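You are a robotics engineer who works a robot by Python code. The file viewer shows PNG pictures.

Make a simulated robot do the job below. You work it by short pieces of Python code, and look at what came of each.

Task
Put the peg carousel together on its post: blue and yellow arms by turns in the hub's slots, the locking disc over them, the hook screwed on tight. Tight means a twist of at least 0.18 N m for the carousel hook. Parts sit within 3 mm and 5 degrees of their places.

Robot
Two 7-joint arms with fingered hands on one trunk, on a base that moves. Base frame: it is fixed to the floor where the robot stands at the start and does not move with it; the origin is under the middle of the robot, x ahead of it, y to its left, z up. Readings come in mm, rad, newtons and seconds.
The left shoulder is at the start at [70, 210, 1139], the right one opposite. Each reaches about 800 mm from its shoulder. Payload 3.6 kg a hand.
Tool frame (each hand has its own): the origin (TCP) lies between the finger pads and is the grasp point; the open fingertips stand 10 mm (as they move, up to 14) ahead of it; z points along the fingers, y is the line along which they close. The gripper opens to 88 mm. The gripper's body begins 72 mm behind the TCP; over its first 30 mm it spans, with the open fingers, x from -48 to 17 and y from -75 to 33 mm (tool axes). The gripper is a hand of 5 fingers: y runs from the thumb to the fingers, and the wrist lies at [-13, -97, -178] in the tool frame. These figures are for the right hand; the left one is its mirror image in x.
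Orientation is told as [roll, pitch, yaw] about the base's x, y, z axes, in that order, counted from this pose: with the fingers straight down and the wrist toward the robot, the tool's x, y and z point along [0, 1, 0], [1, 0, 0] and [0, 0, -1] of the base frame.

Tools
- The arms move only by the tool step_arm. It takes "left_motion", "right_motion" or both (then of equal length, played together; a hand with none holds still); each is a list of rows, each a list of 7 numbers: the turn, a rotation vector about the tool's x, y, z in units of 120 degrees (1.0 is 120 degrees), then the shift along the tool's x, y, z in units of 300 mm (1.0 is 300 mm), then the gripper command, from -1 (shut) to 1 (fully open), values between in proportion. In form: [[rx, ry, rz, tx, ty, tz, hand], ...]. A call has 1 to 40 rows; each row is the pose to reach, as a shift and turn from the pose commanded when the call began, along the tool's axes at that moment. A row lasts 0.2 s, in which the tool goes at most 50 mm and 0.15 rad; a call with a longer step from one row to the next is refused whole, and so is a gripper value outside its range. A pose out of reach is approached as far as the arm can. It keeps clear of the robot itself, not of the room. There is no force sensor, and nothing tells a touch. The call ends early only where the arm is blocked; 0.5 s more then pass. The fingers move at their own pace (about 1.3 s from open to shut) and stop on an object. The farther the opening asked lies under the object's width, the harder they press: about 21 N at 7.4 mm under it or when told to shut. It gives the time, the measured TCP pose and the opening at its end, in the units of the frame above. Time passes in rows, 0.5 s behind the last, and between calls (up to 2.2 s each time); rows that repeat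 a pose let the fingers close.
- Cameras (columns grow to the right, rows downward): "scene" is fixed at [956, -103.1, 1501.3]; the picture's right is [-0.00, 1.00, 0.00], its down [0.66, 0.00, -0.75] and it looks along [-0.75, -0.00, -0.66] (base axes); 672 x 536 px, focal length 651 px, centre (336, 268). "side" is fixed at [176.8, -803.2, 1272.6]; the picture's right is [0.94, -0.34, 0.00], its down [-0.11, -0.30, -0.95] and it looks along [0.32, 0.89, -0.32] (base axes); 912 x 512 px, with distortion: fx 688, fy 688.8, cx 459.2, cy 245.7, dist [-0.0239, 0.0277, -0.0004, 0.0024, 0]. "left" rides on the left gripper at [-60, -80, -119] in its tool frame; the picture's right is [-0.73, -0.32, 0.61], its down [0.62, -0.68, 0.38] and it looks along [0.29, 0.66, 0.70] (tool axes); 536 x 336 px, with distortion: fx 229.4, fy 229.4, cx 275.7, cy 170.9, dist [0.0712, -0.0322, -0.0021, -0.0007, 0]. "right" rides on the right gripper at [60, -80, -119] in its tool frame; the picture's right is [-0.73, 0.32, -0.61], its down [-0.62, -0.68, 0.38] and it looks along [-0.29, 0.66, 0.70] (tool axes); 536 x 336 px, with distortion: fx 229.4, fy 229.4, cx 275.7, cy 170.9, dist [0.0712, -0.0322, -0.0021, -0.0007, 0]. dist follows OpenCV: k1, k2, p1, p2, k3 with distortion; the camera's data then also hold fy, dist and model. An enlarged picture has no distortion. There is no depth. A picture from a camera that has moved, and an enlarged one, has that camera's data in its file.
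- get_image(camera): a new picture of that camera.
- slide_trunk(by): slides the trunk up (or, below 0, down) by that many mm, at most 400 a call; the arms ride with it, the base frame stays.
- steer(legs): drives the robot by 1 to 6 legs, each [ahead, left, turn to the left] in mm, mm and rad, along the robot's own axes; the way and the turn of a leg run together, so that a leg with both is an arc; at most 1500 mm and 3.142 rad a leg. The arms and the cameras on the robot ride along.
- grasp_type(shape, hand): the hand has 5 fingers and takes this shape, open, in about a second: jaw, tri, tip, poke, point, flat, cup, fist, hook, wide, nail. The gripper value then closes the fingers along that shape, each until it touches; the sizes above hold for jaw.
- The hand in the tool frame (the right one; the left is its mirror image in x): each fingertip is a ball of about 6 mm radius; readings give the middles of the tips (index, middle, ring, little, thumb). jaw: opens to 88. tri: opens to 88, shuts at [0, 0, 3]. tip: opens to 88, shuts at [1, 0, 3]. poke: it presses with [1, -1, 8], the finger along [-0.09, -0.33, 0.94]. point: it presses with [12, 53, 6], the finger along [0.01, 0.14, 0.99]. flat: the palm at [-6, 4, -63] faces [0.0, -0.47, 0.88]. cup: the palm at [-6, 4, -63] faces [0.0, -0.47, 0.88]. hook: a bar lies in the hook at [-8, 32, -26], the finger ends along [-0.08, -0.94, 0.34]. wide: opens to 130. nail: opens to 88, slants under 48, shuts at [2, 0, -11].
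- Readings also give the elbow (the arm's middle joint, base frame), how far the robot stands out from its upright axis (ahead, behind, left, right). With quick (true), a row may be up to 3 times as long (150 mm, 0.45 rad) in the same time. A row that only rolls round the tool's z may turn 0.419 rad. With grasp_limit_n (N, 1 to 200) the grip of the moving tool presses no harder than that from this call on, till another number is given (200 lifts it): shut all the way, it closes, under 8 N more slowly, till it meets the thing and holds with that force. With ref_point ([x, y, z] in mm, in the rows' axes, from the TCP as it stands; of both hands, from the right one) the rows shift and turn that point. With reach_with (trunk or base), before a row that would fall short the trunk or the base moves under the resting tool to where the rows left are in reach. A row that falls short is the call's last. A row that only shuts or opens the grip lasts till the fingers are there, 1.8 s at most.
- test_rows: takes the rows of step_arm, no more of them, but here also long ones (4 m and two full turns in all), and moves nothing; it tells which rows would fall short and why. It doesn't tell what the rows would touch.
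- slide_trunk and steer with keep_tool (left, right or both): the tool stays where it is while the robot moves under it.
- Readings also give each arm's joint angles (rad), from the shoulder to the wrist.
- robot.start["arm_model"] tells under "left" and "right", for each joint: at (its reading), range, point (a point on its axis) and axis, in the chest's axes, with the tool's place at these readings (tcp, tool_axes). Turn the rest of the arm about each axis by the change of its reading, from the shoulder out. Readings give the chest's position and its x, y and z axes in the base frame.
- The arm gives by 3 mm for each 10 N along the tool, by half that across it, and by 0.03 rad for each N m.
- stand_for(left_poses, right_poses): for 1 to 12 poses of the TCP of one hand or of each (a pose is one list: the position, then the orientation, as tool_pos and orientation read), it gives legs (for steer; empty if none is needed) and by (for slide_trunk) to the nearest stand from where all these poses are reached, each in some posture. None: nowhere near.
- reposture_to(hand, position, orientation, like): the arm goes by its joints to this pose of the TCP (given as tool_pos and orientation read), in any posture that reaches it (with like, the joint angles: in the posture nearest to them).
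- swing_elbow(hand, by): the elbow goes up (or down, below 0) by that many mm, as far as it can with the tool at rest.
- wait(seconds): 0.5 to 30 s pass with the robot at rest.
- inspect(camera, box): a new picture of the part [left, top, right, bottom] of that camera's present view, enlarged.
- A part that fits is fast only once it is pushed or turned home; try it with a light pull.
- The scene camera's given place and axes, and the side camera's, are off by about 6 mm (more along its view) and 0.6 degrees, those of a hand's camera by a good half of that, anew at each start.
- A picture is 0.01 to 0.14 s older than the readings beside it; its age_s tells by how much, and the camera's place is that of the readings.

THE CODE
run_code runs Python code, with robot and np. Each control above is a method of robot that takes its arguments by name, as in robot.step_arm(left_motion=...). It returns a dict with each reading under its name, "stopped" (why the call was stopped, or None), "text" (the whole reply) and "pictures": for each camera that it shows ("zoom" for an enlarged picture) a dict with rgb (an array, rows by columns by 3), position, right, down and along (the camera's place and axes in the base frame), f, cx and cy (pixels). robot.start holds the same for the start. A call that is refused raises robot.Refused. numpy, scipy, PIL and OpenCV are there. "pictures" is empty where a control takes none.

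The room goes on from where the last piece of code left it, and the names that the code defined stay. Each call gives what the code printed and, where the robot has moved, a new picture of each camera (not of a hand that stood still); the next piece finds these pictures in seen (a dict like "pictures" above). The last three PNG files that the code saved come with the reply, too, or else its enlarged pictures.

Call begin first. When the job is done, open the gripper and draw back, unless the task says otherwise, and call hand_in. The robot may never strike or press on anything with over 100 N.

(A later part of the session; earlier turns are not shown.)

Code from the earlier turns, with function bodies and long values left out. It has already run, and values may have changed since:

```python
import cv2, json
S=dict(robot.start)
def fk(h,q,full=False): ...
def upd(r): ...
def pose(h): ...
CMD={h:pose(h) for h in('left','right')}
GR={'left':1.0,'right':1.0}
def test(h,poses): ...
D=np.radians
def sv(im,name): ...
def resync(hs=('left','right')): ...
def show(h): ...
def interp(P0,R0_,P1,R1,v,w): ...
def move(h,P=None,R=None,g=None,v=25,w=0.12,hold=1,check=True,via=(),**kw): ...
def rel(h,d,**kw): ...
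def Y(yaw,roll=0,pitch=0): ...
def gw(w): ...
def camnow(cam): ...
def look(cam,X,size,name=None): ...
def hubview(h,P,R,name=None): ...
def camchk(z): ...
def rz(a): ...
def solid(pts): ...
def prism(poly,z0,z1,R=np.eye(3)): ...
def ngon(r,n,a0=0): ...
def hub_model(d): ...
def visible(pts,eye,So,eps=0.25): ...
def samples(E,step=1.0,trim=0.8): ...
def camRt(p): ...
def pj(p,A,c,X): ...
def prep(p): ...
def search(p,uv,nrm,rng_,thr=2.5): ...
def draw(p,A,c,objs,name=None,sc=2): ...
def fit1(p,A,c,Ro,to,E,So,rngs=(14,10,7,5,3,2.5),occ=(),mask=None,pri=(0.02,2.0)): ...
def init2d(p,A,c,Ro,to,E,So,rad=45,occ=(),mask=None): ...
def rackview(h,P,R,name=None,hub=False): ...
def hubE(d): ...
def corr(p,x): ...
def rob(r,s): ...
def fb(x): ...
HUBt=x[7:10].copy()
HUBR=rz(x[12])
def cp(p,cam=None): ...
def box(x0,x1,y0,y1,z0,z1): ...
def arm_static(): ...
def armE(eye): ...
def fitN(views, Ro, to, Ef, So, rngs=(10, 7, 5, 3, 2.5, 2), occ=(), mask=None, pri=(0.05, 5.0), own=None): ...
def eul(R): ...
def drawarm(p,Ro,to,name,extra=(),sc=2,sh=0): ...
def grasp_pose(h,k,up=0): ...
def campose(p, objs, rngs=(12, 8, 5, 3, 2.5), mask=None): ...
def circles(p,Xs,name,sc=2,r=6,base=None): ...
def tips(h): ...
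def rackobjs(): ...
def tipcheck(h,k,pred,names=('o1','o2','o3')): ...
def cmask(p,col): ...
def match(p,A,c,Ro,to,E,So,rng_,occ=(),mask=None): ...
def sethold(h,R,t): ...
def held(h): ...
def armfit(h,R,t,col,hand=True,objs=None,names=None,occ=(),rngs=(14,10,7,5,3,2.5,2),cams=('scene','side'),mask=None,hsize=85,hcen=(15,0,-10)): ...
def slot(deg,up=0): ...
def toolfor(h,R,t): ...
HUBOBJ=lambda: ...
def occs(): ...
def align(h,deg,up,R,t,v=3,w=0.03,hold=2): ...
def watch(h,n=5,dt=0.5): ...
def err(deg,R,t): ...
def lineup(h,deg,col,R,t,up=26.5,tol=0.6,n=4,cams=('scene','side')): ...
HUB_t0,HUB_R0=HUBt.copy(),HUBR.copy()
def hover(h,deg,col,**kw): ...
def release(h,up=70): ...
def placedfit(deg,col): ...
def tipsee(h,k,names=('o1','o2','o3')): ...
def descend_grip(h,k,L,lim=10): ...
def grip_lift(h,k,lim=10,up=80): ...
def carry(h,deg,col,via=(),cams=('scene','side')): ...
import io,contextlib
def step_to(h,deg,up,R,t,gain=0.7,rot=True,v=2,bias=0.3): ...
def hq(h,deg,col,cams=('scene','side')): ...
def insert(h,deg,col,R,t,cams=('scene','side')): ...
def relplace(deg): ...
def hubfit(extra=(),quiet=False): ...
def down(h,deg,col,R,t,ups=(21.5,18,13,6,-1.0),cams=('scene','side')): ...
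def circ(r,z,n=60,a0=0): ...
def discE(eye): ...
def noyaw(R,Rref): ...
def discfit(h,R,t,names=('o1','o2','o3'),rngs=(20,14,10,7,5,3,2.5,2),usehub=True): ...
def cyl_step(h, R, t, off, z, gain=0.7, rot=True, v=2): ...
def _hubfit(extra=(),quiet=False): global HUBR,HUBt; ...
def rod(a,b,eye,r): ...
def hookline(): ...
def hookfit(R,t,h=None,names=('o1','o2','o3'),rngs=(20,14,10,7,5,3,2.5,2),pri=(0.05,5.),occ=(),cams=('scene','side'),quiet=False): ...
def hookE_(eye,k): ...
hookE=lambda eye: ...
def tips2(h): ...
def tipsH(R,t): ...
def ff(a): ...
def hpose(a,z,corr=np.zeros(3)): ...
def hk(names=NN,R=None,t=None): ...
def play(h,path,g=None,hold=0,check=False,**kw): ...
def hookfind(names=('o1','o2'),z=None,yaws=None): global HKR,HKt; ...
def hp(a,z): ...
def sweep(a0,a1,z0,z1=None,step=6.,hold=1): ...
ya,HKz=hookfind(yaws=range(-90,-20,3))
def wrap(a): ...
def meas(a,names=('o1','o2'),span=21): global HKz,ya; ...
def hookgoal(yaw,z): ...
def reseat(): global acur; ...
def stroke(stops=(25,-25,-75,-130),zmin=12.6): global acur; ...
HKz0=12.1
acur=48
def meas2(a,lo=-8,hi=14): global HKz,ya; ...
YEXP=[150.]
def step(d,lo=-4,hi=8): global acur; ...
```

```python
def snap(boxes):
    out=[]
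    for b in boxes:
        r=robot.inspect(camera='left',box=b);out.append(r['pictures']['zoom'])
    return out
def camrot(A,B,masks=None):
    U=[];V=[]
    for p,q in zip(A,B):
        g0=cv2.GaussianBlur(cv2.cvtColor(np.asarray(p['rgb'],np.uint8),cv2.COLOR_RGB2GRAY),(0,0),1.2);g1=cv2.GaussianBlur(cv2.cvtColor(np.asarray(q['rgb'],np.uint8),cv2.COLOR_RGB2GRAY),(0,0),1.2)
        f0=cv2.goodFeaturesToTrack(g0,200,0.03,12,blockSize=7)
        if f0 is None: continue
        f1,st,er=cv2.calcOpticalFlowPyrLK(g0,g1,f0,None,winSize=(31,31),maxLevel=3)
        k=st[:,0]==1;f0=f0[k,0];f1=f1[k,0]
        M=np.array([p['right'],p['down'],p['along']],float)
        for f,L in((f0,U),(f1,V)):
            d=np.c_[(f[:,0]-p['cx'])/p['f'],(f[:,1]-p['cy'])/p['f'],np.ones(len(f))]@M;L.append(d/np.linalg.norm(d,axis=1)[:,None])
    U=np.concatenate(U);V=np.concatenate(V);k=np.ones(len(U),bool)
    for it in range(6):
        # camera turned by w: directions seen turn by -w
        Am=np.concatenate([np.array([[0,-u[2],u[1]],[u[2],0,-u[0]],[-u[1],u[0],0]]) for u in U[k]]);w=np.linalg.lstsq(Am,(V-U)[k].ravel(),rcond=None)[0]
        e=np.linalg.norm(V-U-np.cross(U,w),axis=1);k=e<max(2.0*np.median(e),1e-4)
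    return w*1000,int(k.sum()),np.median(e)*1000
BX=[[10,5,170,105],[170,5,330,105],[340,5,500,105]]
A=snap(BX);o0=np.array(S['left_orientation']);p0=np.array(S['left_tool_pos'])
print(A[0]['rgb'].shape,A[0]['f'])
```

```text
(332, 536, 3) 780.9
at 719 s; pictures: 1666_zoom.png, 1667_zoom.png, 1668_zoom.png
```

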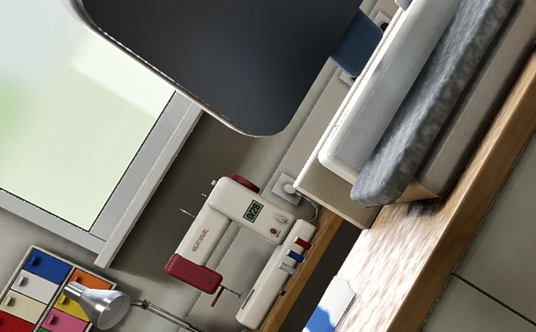

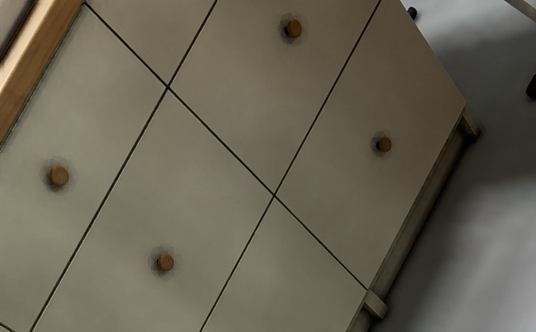

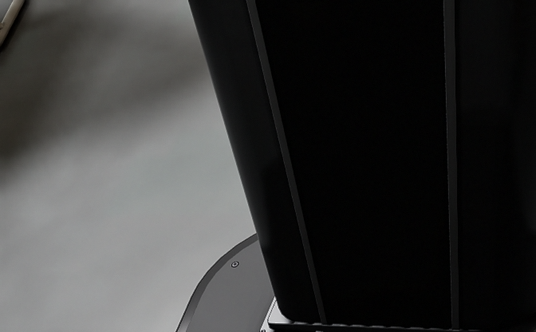

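```python
BX=[[10,5,170,105],[170,5,330,105],[0,90,110,158]]
A=snap(BX)
r=play('left',[CMD['left']]*2,hold=1);B=snap(BX);print('control',camrot(A,B),np.array(S['left_orientation'])-o0,np.array(S['left_tool_pos'])-p0)
o0=np.array(S['left_orientation']);p0=np.array(S['left_tool_pos'])
r=play('left',[CMD['left']]*2,g=gw(56),hold=4);C=snap(BX);print('opened',camrot(B,C),np.array(S['left_orientation'])-o0,np.array(S['left_tool_pos'])-p0)
r=play('left',[CMD['left']]*2,hold=1);E_=snap(BX);print('control',camrot(C,E_))
meas2(acur,0,12);show('left')
```

```text
control (array([ 0.39, -0.34, -0.04]), 202, np.float64(0.09149338082202887)) [0. 0. 0.] [0. 0. 0.]
opened (array([ 0.7 ,  0.29, -5.  ]), 173, np.float64(0.12755096138255373)) [-0. -0. -0.] [ 0.2  1.6 -1.6]
control (array([ 0.  , -0.01,  0.01]), 226, np.float64(0.014781486976947682))
hand -122 (meas [   0.34    1.38 -122.5 ]) hook 36.6 lead 21.4 z 11.90 | hub [ 0.05  0.04 -3.03] [ 0.14 -0.02  0.12] | tips [-0.6, 34.0, 4.4] [0.0, -35.8, 3.2]  [(105, 0.56), (127, 0.65)
left pos [ 505.5   73.  1009.1] rpy [   0.34    1.38 -122.5 ] w 58.7 q [ 1.45  0.59 -1.8   1.32  2.2  -1.21 -1.62] elb [336.6, 308.4, 1279.8] | cmd [ 504.5    71.02 1009.32] [   0.18    1.4  -122.35]
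at 722 s; pictures: scene, left, side, o1.png, o2.png
```

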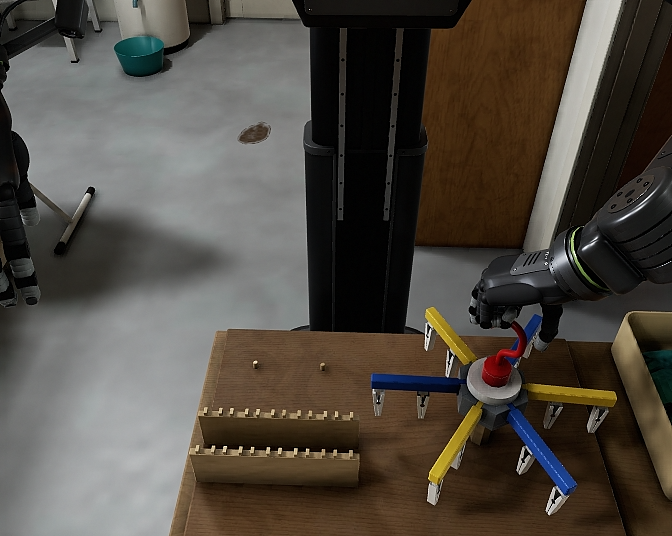

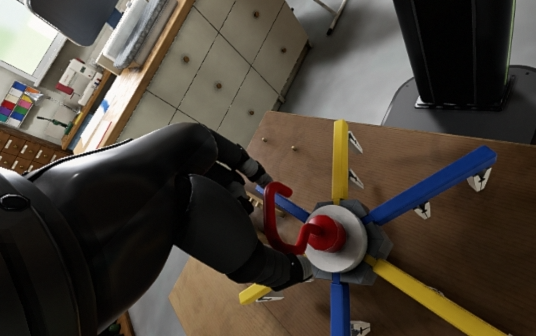

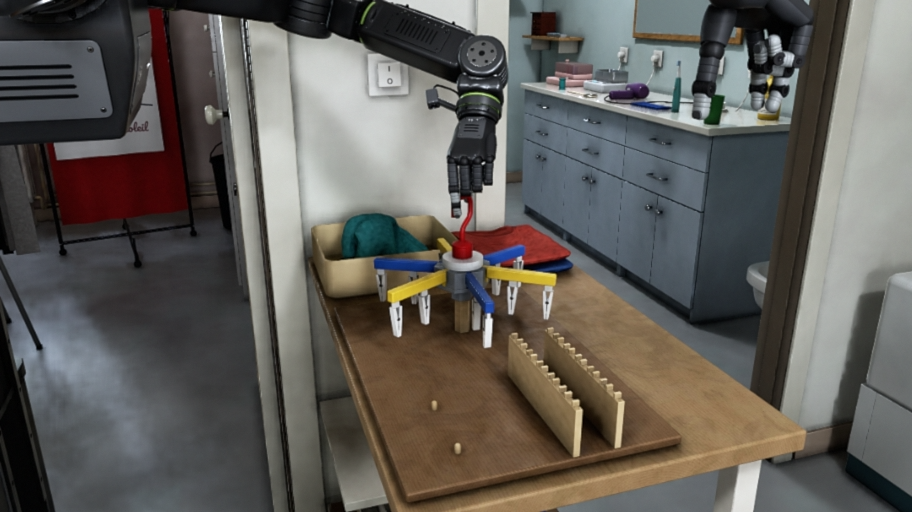

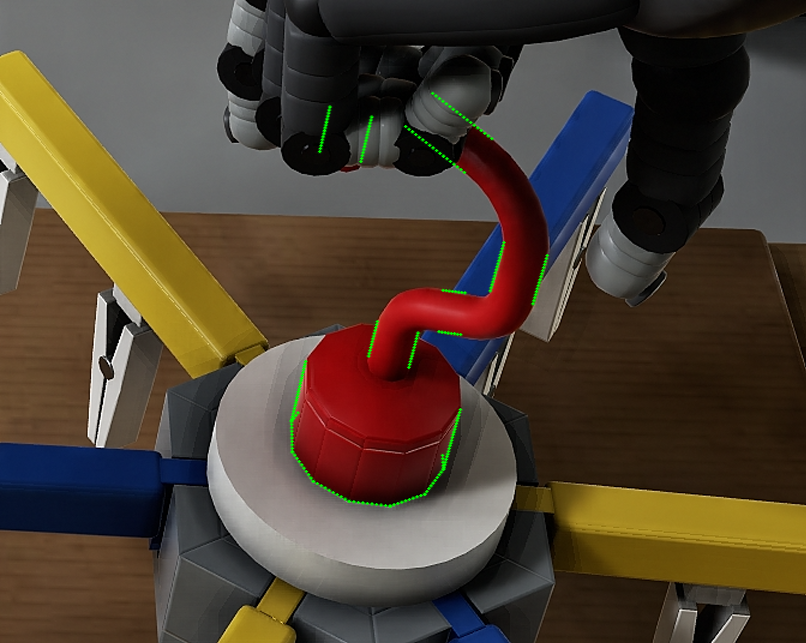

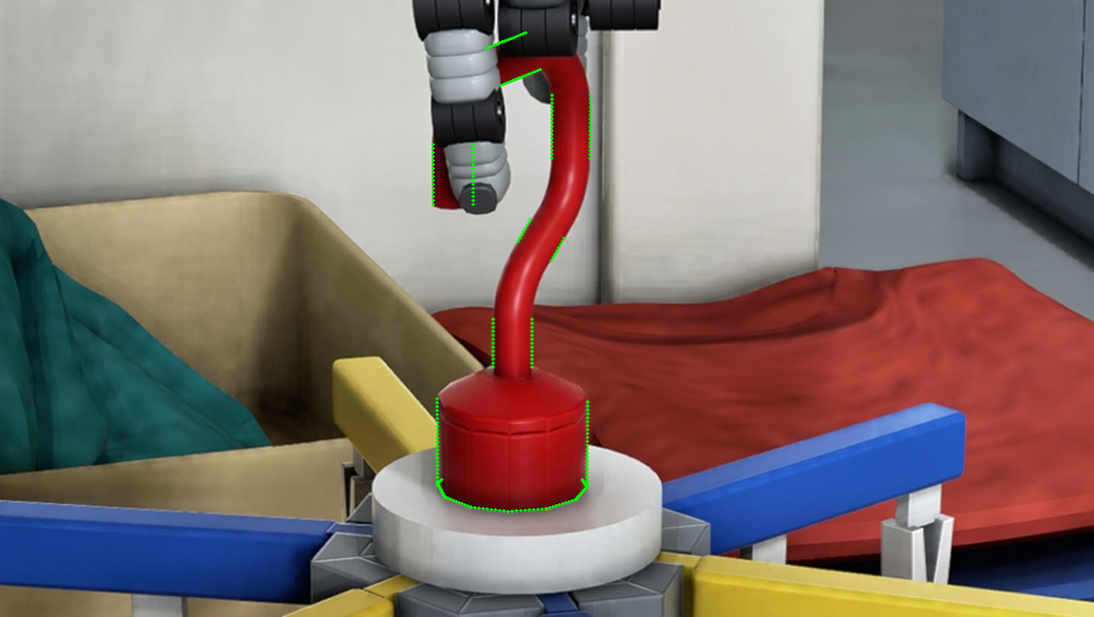

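```python
move('left',*hp(acur,HKz0+32),v=8,hold=0)
play('left',[CMD['left']]*2,g=gw(27),hold=3)
sweep(acur,84,HKz0+32,step=8,hold=1);acur=84
move('left',*hp(acur,HKz0),v=6,hold=1)
sweep(acur,66,HKz0,step=4);acur=66;YEXP[0]=37
meas2(acur,-4,4)
for k in range(5):
    lead,hb=step(-5,0,12)
    if lead<19 or np.abs(hb[:2]).max()>2: break
show('left')
```

```text
hand 66 (meas [ 0.    0.97 65.43]) hook 36.2 lead 29.8 z 11.87 | hub [ 0.07  0.03 -3.08] [ 0.11 -0.02  0.07] | tips [-0.6, 20.0, 3.3] [-0.4, -19.9, 3.6]  [(135, 0.67), (127, 0.56)
hand 61 (meas [ 0.17  0.97 60.39]) hook 36.2 lead 24.8 z 11.88 | hub [ 0.01  0.16 -3.32] [0.23 0.02 0.1 ] | tips [-0.4, 18.9, 2.8] [-0.9, -21.2, 3.1]  [(130, 0.65), (122, 0.58)
hand 56 (meas [ 0.11  1.32 55.86]) hook 35.6 lead 20.4 z 11.89 | hub [ 0.06  0.14 -3.6 ] [ 0.21 -0.02  0.09] | tips [-0.3, 20.5, 3.9] [-1.3, -20.3, 2.0]  [(129, 0.63), (120, 0.57)
hand 51 (meas [ 0.46  1.2  51.17]) hook 30.5 lead 20.5 z 11.86 | hub [ 0.07 -0.   -4.06] [ 0.14 -0.    0.09] | tips [0.4, 19.8, 2.6] [-1.6, -21.0, 2.8]  [(136, 0.65), (127, 0.57)
hand 46 (meas [ 0.23  1.15 45.84]) hook 28.6 lead 17.4 z 11.86 | hub [ 0.1   0.1  -3.65] [ 0.17 -0.06  0.1 ] | tips [1.0, 20.0, 3.8] [-4.2, -19.5, 3.6]  [(142, 0.66), (148, 0.7)
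left pos [ 505.3   74.3 1009.5] rpy [ 0.23  1.15 45.84] w 25.5 q [ 1.86  0.24 -2.4   1.83  1.19 -1.24  2.49] elb [370.1, 217.3, 1390.8] | cmd [ 505.26   72.91 1008.74] [ 0.18  1.4  45.65]
at 740 s; pictures: scene, left, side, o1.png, o2.png
```

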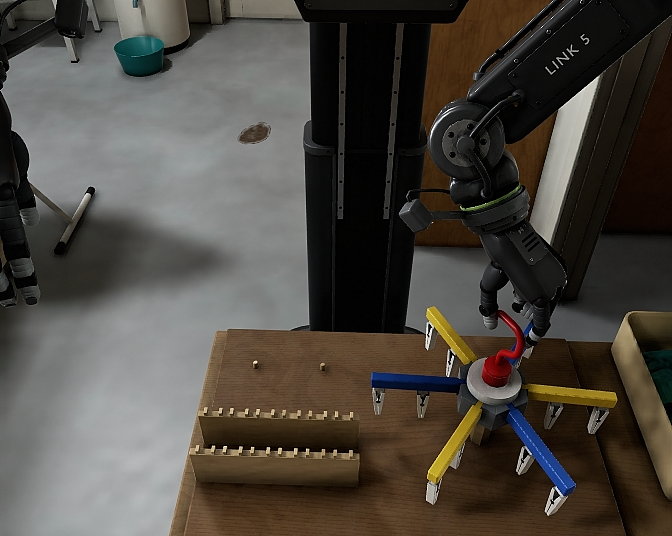

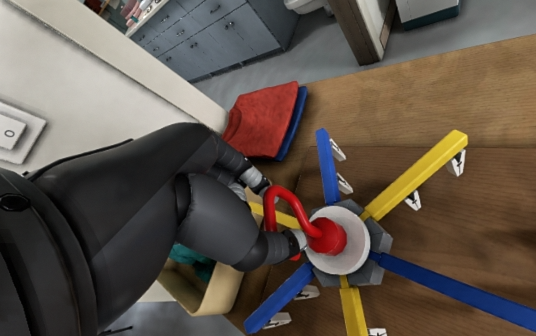

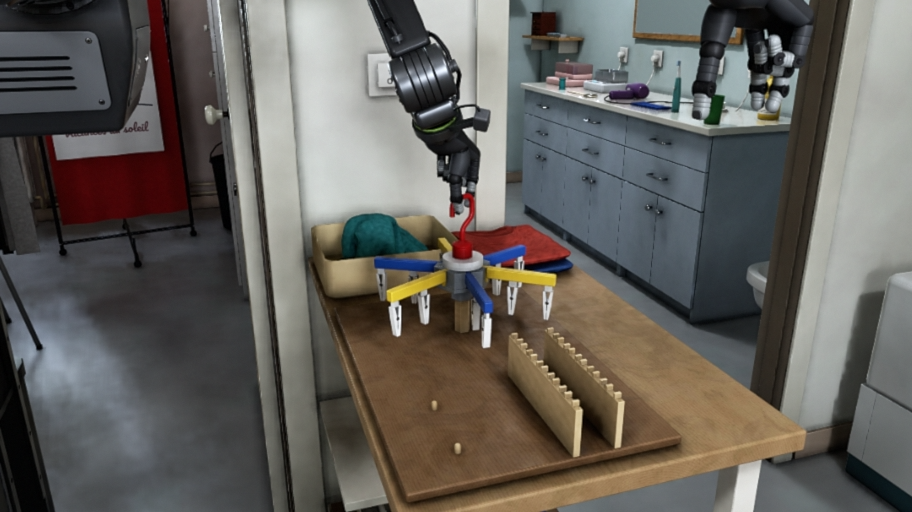

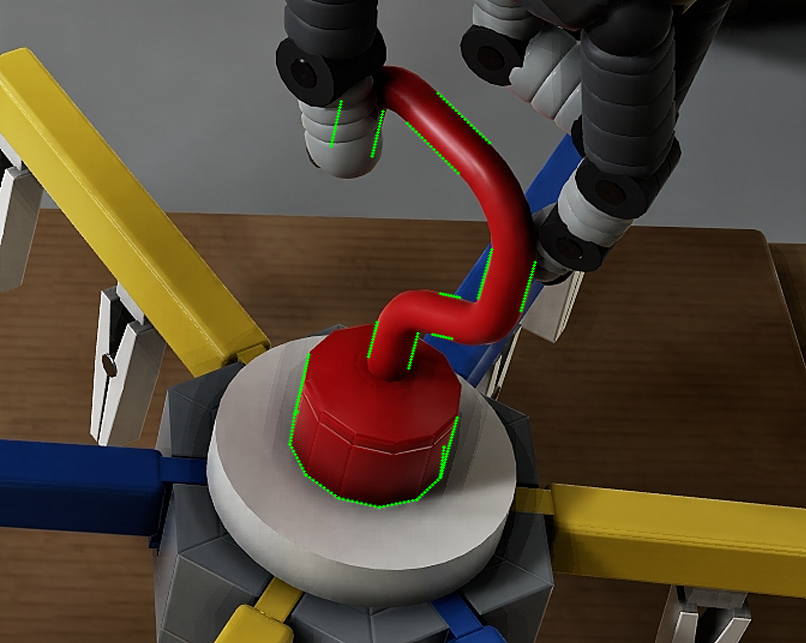

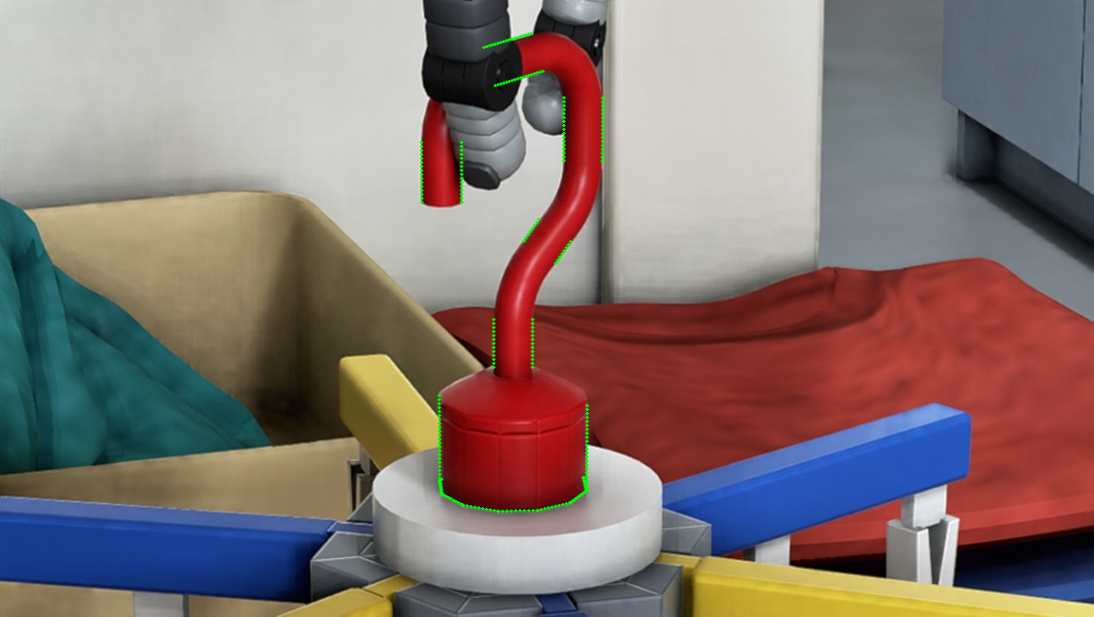

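```python
def springback(BX):
    r=play('left',[CMD['left']]*2,hold=1);B=snap(BX);T0=np.array(S['left_fingertips'])
    r=play('left',[CMD['left']]*2,g=gw(56),hold=4);C=snap(BX)
    w,n,e=camrot(B,C);print('spring-back mrad',w,n,e,'-> twist %.3f N m'%(-w[2]/30),'tips before',T0[0],T0[4]);return w
springback([[110,0,270,75],[270,0,400,65],[380,0,500,45]])
meas2(acur,4,16)
```

```text
spring-back mrad [-0.57 -0.39 -4.71] 86 0.40809513020705157 -> twist 0.157 N m tips before [ 1.  20.   3.8] [ -3.7 -19.6   3. ]
hand 46 (meas [ 0.23  1.03 45.44]) hook 28.7 lead 17.3 z 11.85 | hub [ 0.05  0.01 -3.2 ] [ 0.1  -0.02  0.09] | tips [-0.2, 33.7, 3.0] [0.4, -34.8, 2.7]  [(161, 0.81), (123, 0.51)
at 743 s; pictures: scene, left, side, o1.png, o2.png
```

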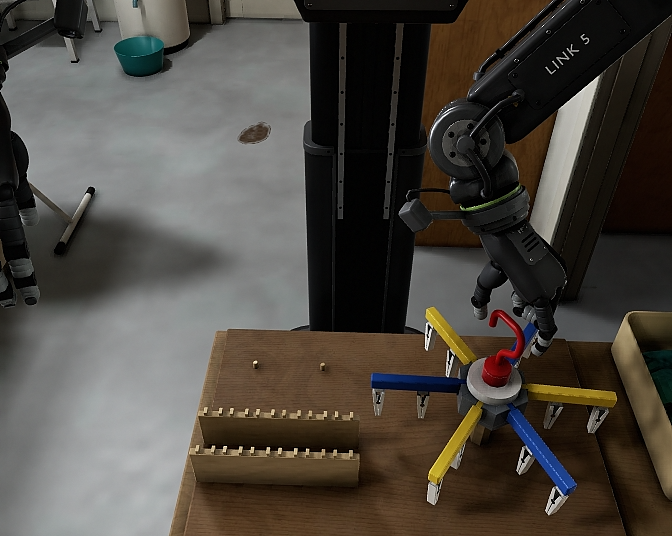

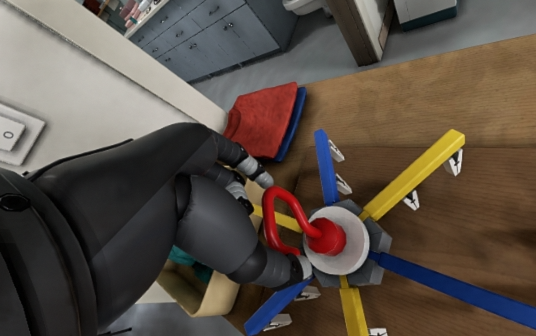

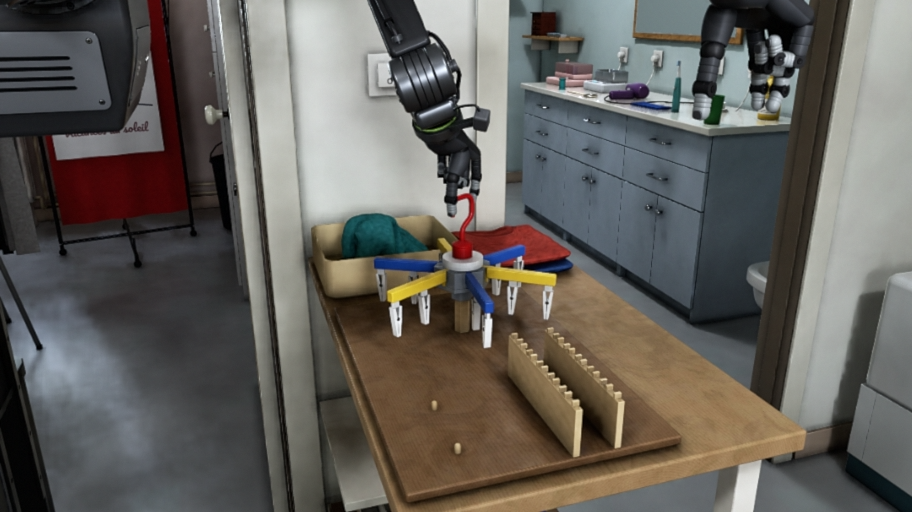

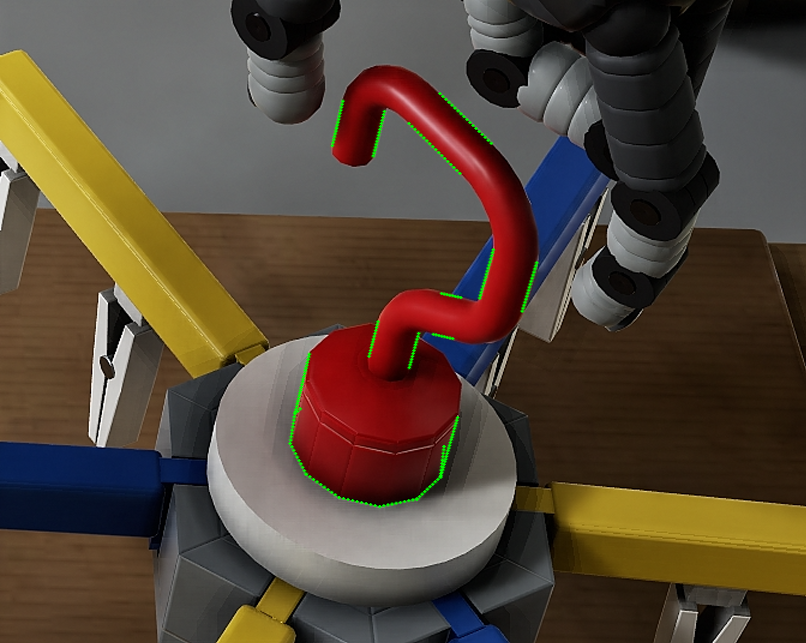

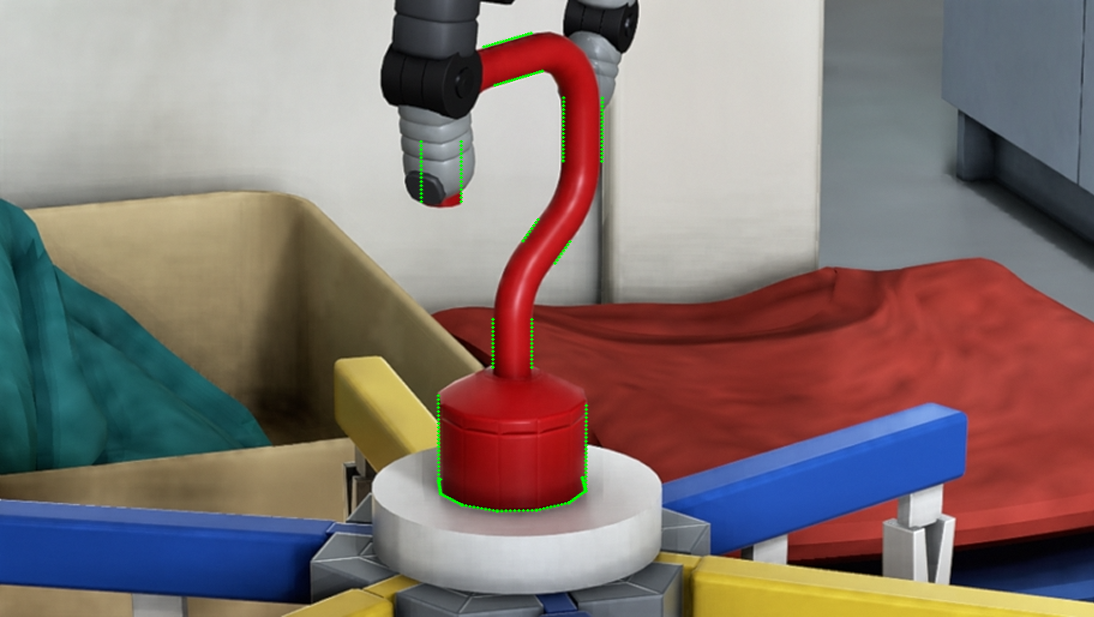

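```python
move('left',*hp(acur,HKz0+45),v=8,hold=0)
P,R=hp(acur,HKz0+100);move('left',P,R,v=15,hold=0);print(S['stands out'])
move('left',[500,170,1150],Y(20),v=20,hold=1);print(S['stands out']);show('left')
move('left',[470,250,1160],Y(20),v=20,hold=1);print(S['stands out']);show('left');show('right')
print(S['robot x, y, heading'])
```

```text
[665.0, 267.0, 344.0, 530.0]
[665.0, 267.0, 499.0, 529.0]
left pos [ 503.1  171.6 1150.9] rpy [ 0.    0.11 19.54] w 54.6 q [ 2.22  0.84 -2.33  2.16  1.09 -1.17  1.74] elb [255.7, 379.1, 1439.9] | cmd [ 500.  170. 1150.] [ 0.  0. 20.]
[665.0, 267.0, 564.0, 528.0]
left pos [ 471.4  252.5 1161.9] rpy [ 0.    0.11 19.54] w 54.6 q [ 2.25  1.22 -2.29  2.25  1.04 -1.25  1.45] elb [175.1, 445.5, 1390.2] | cmd [ 470.  250. 1160.] [ 0.  0. 20.]
right pos [ 602.  -330.9 1190.9] rpy [ 0.29 -0.29 14.78] w 75.7 q [ 1.93  1.02 -1.93  1.63  1.51 -0.9   0.41] elb [248.5, -506.4, 1381.3] | cmd [ 602.6 -331.  1191.4] [ 0.29 -0.29 14.67]
[0.9, -46.6, -0.002]
at 750 s; pictures: scene, left, side
```

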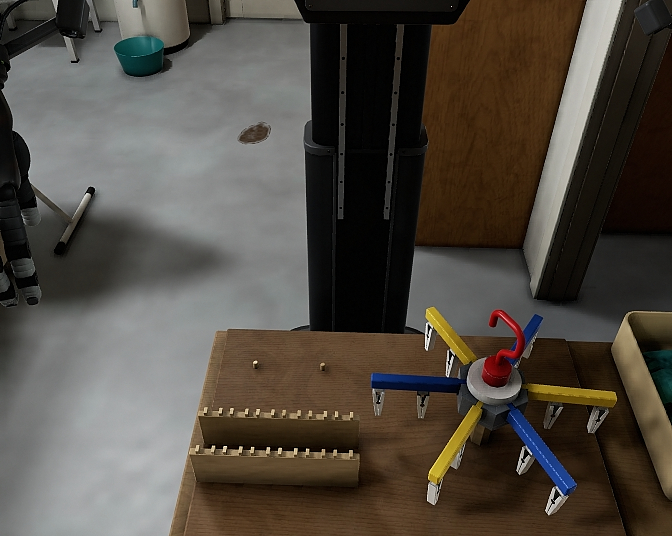

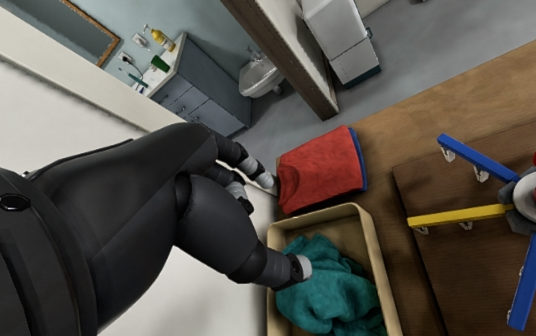

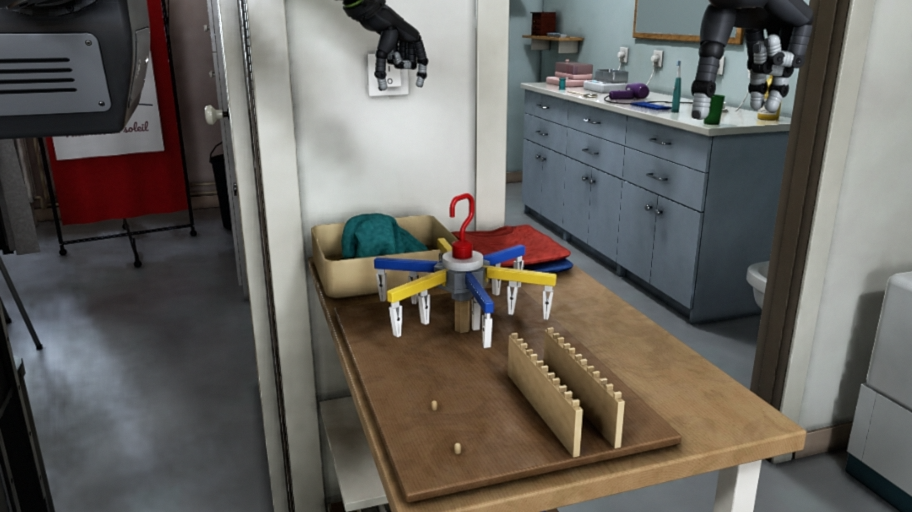

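```python
move('left',[490,215,1175],Y(20),v=20,hold=1);print(S['stands out'])
hubfit();y_,z_=hookfind(yaws=np.arange(20,40,2));print(y_,z_,HKt,HUBt,HUB_t0,np.degrees(HUBR[:2,2]))
AX=HKt+HUBR@[0,0,88.]
print('bar centre',AX)
def rp(psi,dz=0,off=(-17.,0.,0.)):
    R=Y(psi);return AX+[0,0,dz]-R@np.array(off),R
print(test('right',[([560,-150,1150],Y(70)),rp(119,80),rp(119,0),rp(100,0),rp(80,0),rp(60,0),rp(60,60)]))
```

```text
[665.0, 267.0, 541.0, 529.0]
hub [ 0.12 -0.01  0.09] [ 0.05  0.01 -3.21] [(378, 0.91), (328, 0.86)]
hook yaw 28.7 nut in hub [-0.12  0.19 11.84] tilt [ 0.02 -0.13] [(160, 0.81), (140, 0.54)]
28.66336229040441 11.84087197064913 [503.94  71.15 933.14] [504.12  71.04 921.3 ] [504.    71.05 921.2 ] [ 0.01 -0.05]
bar centre [ 503.96   71.08 1021.14]
every row is in reach
right fingertips at the last pose, as now bent (base frame): [[501.0, 121.0, 1076.0], [513.0, 113.0, 1076.0], [501.0, 64.0, 1126.0], [510.0, 58.0, 1131.0], [463.0, 41.0, 1077.0]]
at 751 s; pictures: scene, left, side, o1.png, o2.png
```

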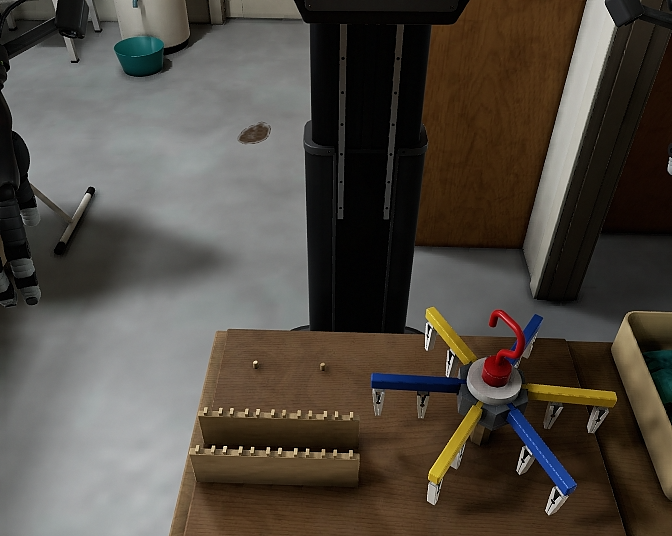

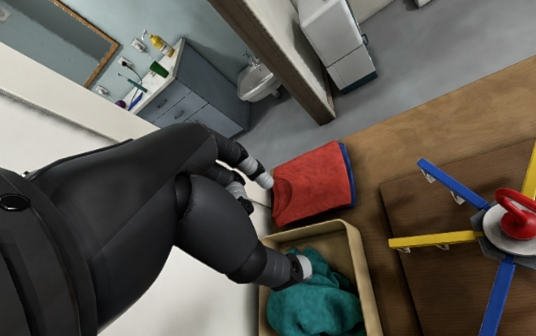

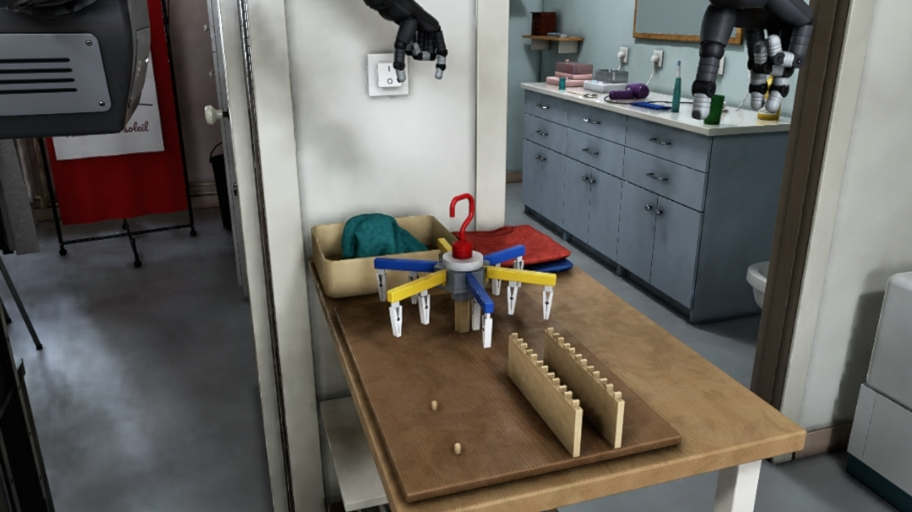

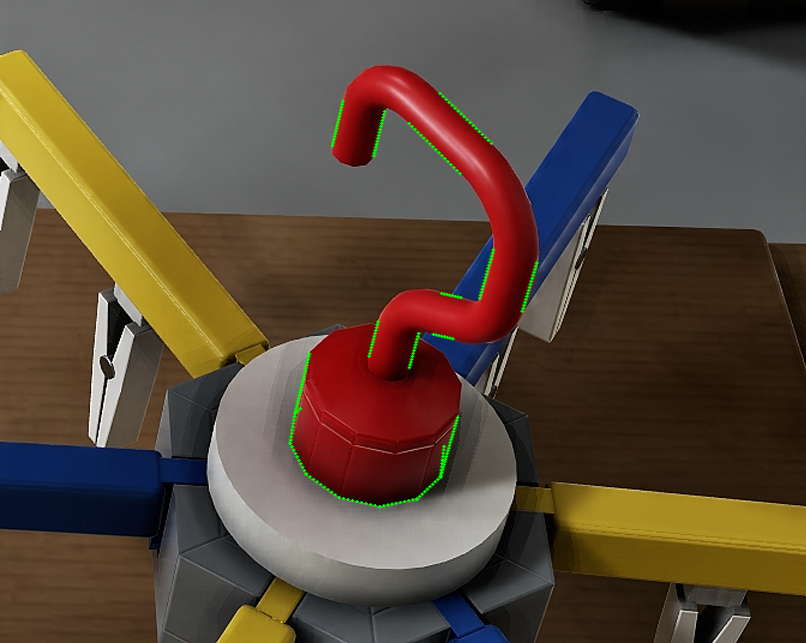

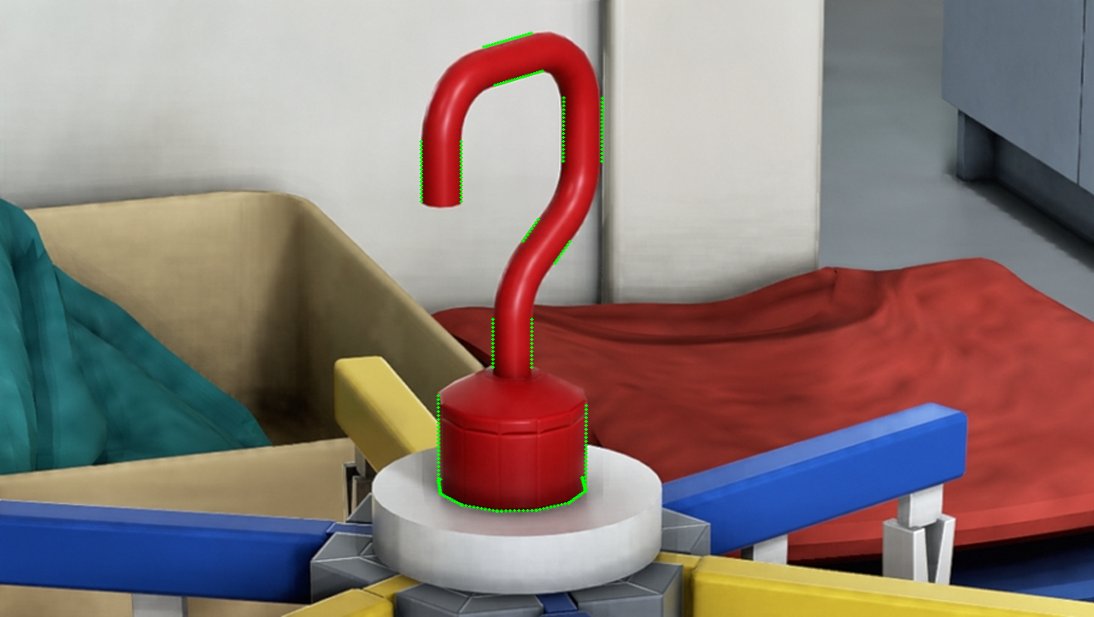

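```python
r=robot.grasp_type(shape='jaw',hand='right');upd(r);GR['right']=1.
move('right',[560,-150,1160],Y(70),v=25,w=0.1,hold=0,g=gw(30),grasp_limit_n=200);print(S['stands out'])
move('right',*rp(119,90),v=20,w=0.1,hold=0);print(S['stands out'])
move('right',*rp(119,35),v=10,hold=3,g=gw(9));show('right');show('left');print(S['right_fingertips'],S['stands out'])
def tipsdraw(h,X,size=110,names=('o1','o2','o3'),cams=('scene','side','right')):
    P=np.array(S[h+'_tool_pos']);R=Rof(S[h+'_orientation']) if 'Rof' in globals() else None
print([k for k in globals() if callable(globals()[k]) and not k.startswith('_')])
```

```text
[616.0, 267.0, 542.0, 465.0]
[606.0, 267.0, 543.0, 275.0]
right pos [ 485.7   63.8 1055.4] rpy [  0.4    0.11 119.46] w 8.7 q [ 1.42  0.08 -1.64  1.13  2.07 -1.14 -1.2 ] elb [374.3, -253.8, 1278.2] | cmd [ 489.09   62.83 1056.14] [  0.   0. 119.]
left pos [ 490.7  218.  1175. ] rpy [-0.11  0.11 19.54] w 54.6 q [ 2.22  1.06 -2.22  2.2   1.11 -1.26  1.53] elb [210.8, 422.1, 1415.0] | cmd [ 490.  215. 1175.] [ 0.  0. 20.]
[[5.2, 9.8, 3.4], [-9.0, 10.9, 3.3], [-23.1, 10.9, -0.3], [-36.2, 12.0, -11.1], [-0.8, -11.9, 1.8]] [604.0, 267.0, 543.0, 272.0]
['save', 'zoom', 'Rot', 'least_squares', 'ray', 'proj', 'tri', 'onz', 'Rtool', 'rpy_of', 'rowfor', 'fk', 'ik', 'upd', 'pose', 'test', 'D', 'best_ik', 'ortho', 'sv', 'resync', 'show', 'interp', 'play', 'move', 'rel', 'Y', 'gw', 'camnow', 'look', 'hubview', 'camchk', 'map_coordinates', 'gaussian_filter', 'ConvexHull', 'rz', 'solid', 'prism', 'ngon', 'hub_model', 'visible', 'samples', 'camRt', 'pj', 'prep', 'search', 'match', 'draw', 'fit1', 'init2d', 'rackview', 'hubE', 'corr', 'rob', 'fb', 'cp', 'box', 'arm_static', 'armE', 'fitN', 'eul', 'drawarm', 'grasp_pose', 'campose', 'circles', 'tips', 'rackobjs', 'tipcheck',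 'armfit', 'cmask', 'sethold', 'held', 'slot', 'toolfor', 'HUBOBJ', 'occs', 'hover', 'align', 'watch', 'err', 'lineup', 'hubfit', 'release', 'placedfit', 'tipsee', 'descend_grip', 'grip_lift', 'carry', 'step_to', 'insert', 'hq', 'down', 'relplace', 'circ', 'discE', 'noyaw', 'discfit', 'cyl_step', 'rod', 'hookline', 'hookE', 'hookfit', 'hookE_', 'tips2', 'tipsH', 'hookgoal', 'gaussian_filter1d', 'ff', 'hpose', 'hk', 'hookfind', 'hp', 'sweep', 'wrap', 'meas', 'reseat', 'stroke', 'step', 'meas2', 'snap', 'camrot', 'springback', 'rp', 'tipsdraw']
at 760 s; pictures: scene, right, side
```

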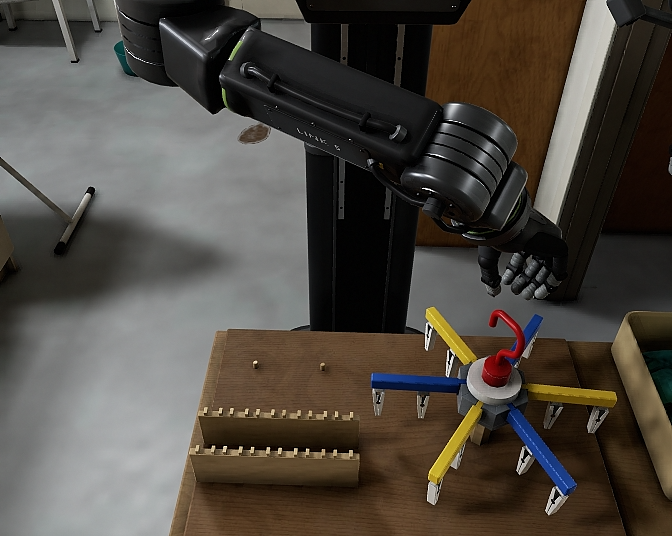

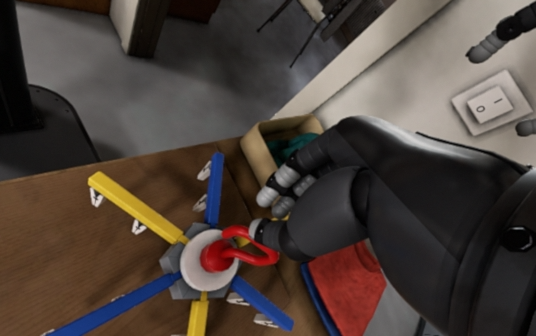

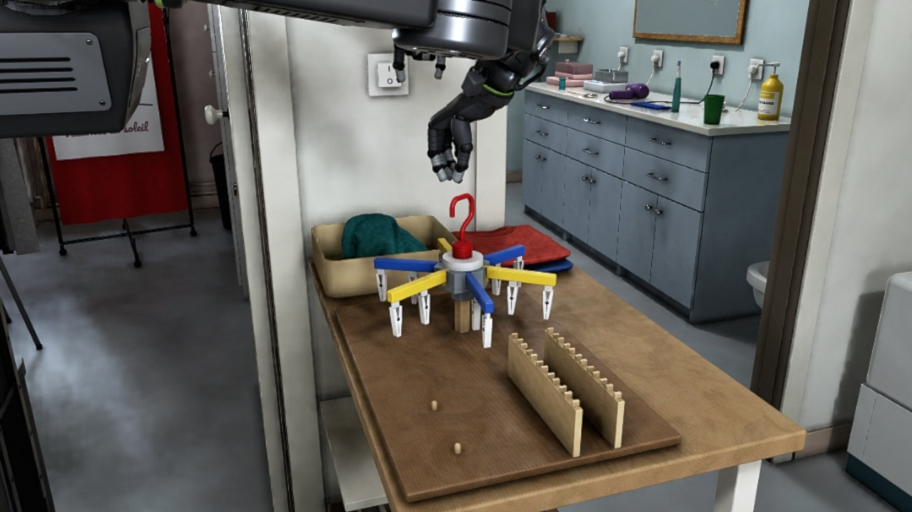

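```python
FF=np.array([3.0,-1.0,0.5])
def rp(psi,dz=0,off=(-17.,0.,0.)):
    R=Y(psi);return AX+FF+[0,0,dz]-R@np.array(off),R
def tips5(h):
    P,R=pose(h);return [P+R@np.array(t) for t in S[h+'_fingertips']]
def rview(size=100):
    X=tips5('right');Rh=noyaw(HUBR,rz(D(ya)))
    for c_,n in(('scene','v1'),('side','v2'),('right','v3')):
        p=look(c_,AX+[0,0,-2],size)
        if c_!='right': p=cp(p)
        circles(p,X,n,sc=1.3)
    print('tips in hook frame');print(np.array([Rh.T@(x-HKt) for x in X]).round(1))
move('right',*rp(119,14),v=6,hold=3,g=gw(20));show('right');print(np.array(S['right_tool_pos'])-CMD['right'][0]);rview()
```

```text
right pos [ 488.8   60.2 1034.3] rpy [  0.4    0.11 119.46] w 19.8 q [ 1.38  0.07 -1.64  1.09  2.05 -1.13 -1.24] elb [371.1, -251.0, 1263.4] | cmd [ 492.09   61.83 1035.64] [  0.   0. 119.]
[-3.29 -1.63 -1.34]
tips in hook frame
[[-23.9  13.9  97.9]
 [ -9.1  13.5  98.9]
 [  3.6  14.1 100.6]
 [ 17.3  16.3 111.5]
 [-18.5 -19.3  98.6]]
at 762 s; pictures: scene, right, side, v1.png, v2.png, v3.png
```

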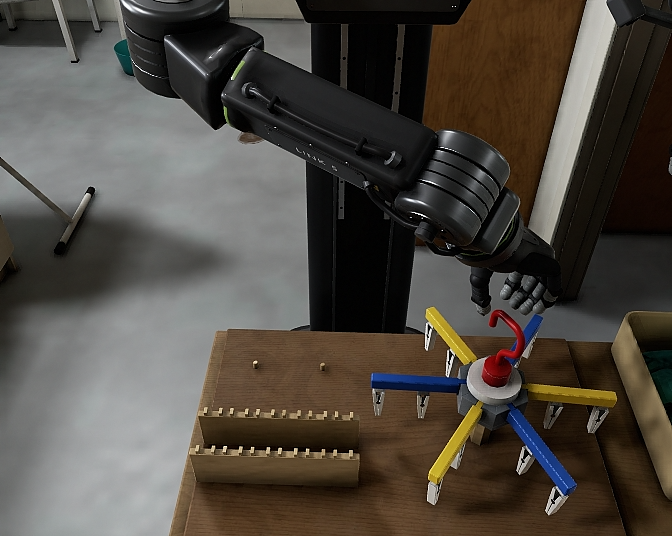

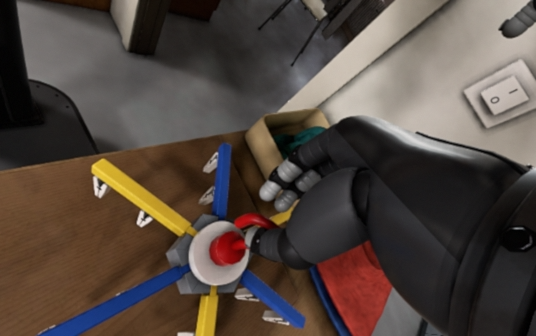

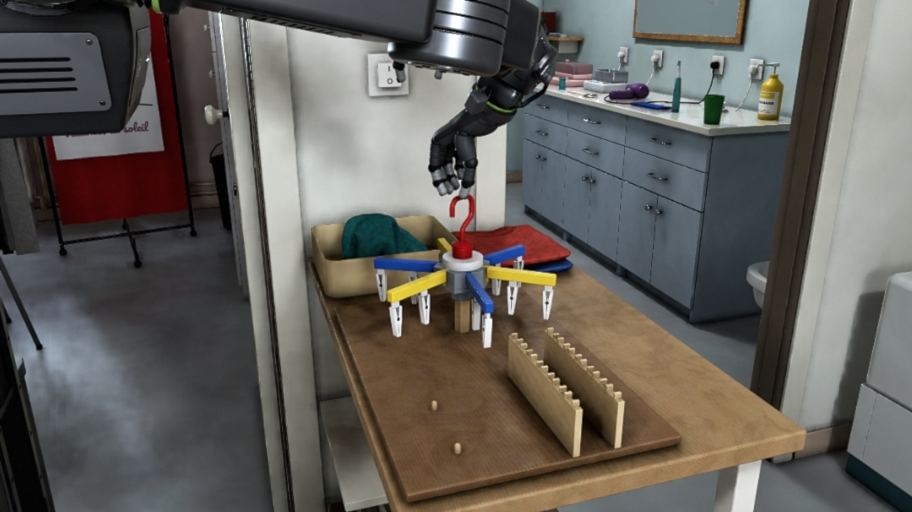

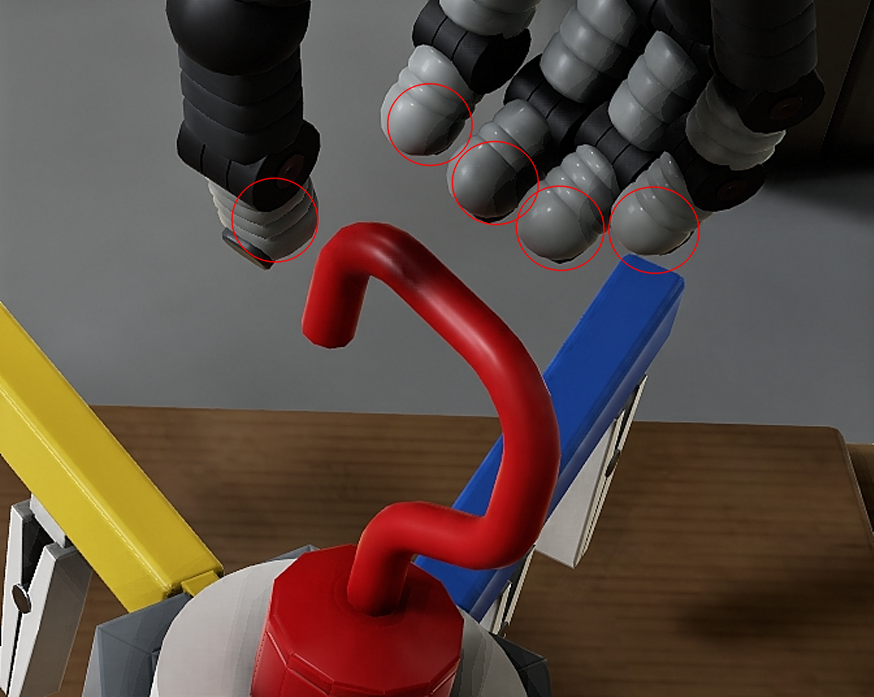

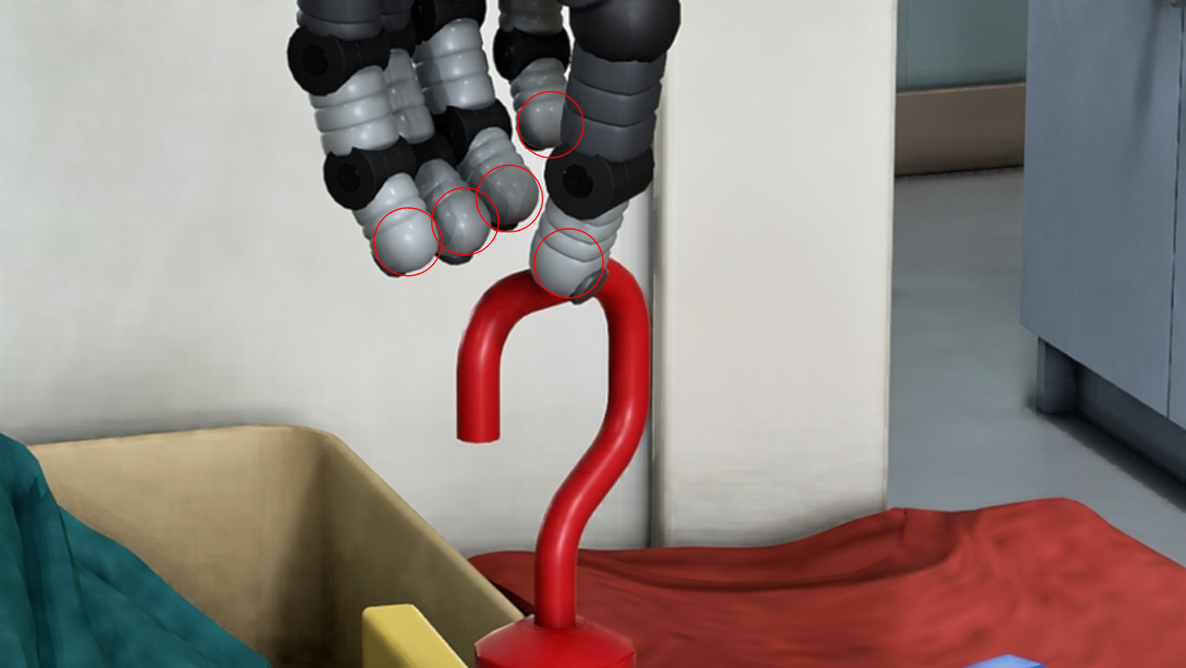

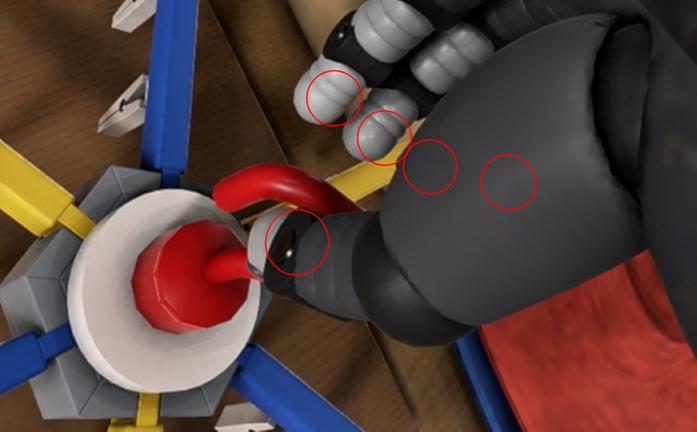

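```python
FF=np.array([3.1,1.3,0.5])
move('right',*rp(119,10),v=4,hold=0)
move('right',*rp(119,-0.3),v=4,hold=1)
move('right',*rp(119,-0.3),g=gw(9),hold=4);show('right');print(np.array(S['right_tool_pos'])-CMD['right'][0]);hubfit();rview()
```

```text
right pos [ 489.9   63.5 1018.4] rpy [  0.4    0.11 119.46] w 9.7 q [ 1.37  0.05 -1.68  1.04  2.08 -1.11 -1.28] elb [370.9, -243.1, 1259.2] | cmd [ 492.19   64.13 1021.34] [  0.   0. 119.]
[-2.29 -0.63 -2.94]
hub [0.22 0.07 0.05] [-0.13  0.1  -3.08] [(372, 0.9), (303, 0.78)]
tips in hook frame
[[-21.9   9.5  82. ]
 [ -7.    8.9  81.8]
 [  7.2   9.5  84.9]
 [ 19.7   7.7  95.2]
 [-16.3  -9.8  83.4]]
at 765 s; pictures: scene, right, side, v1.png, v2.png, v3.png
```

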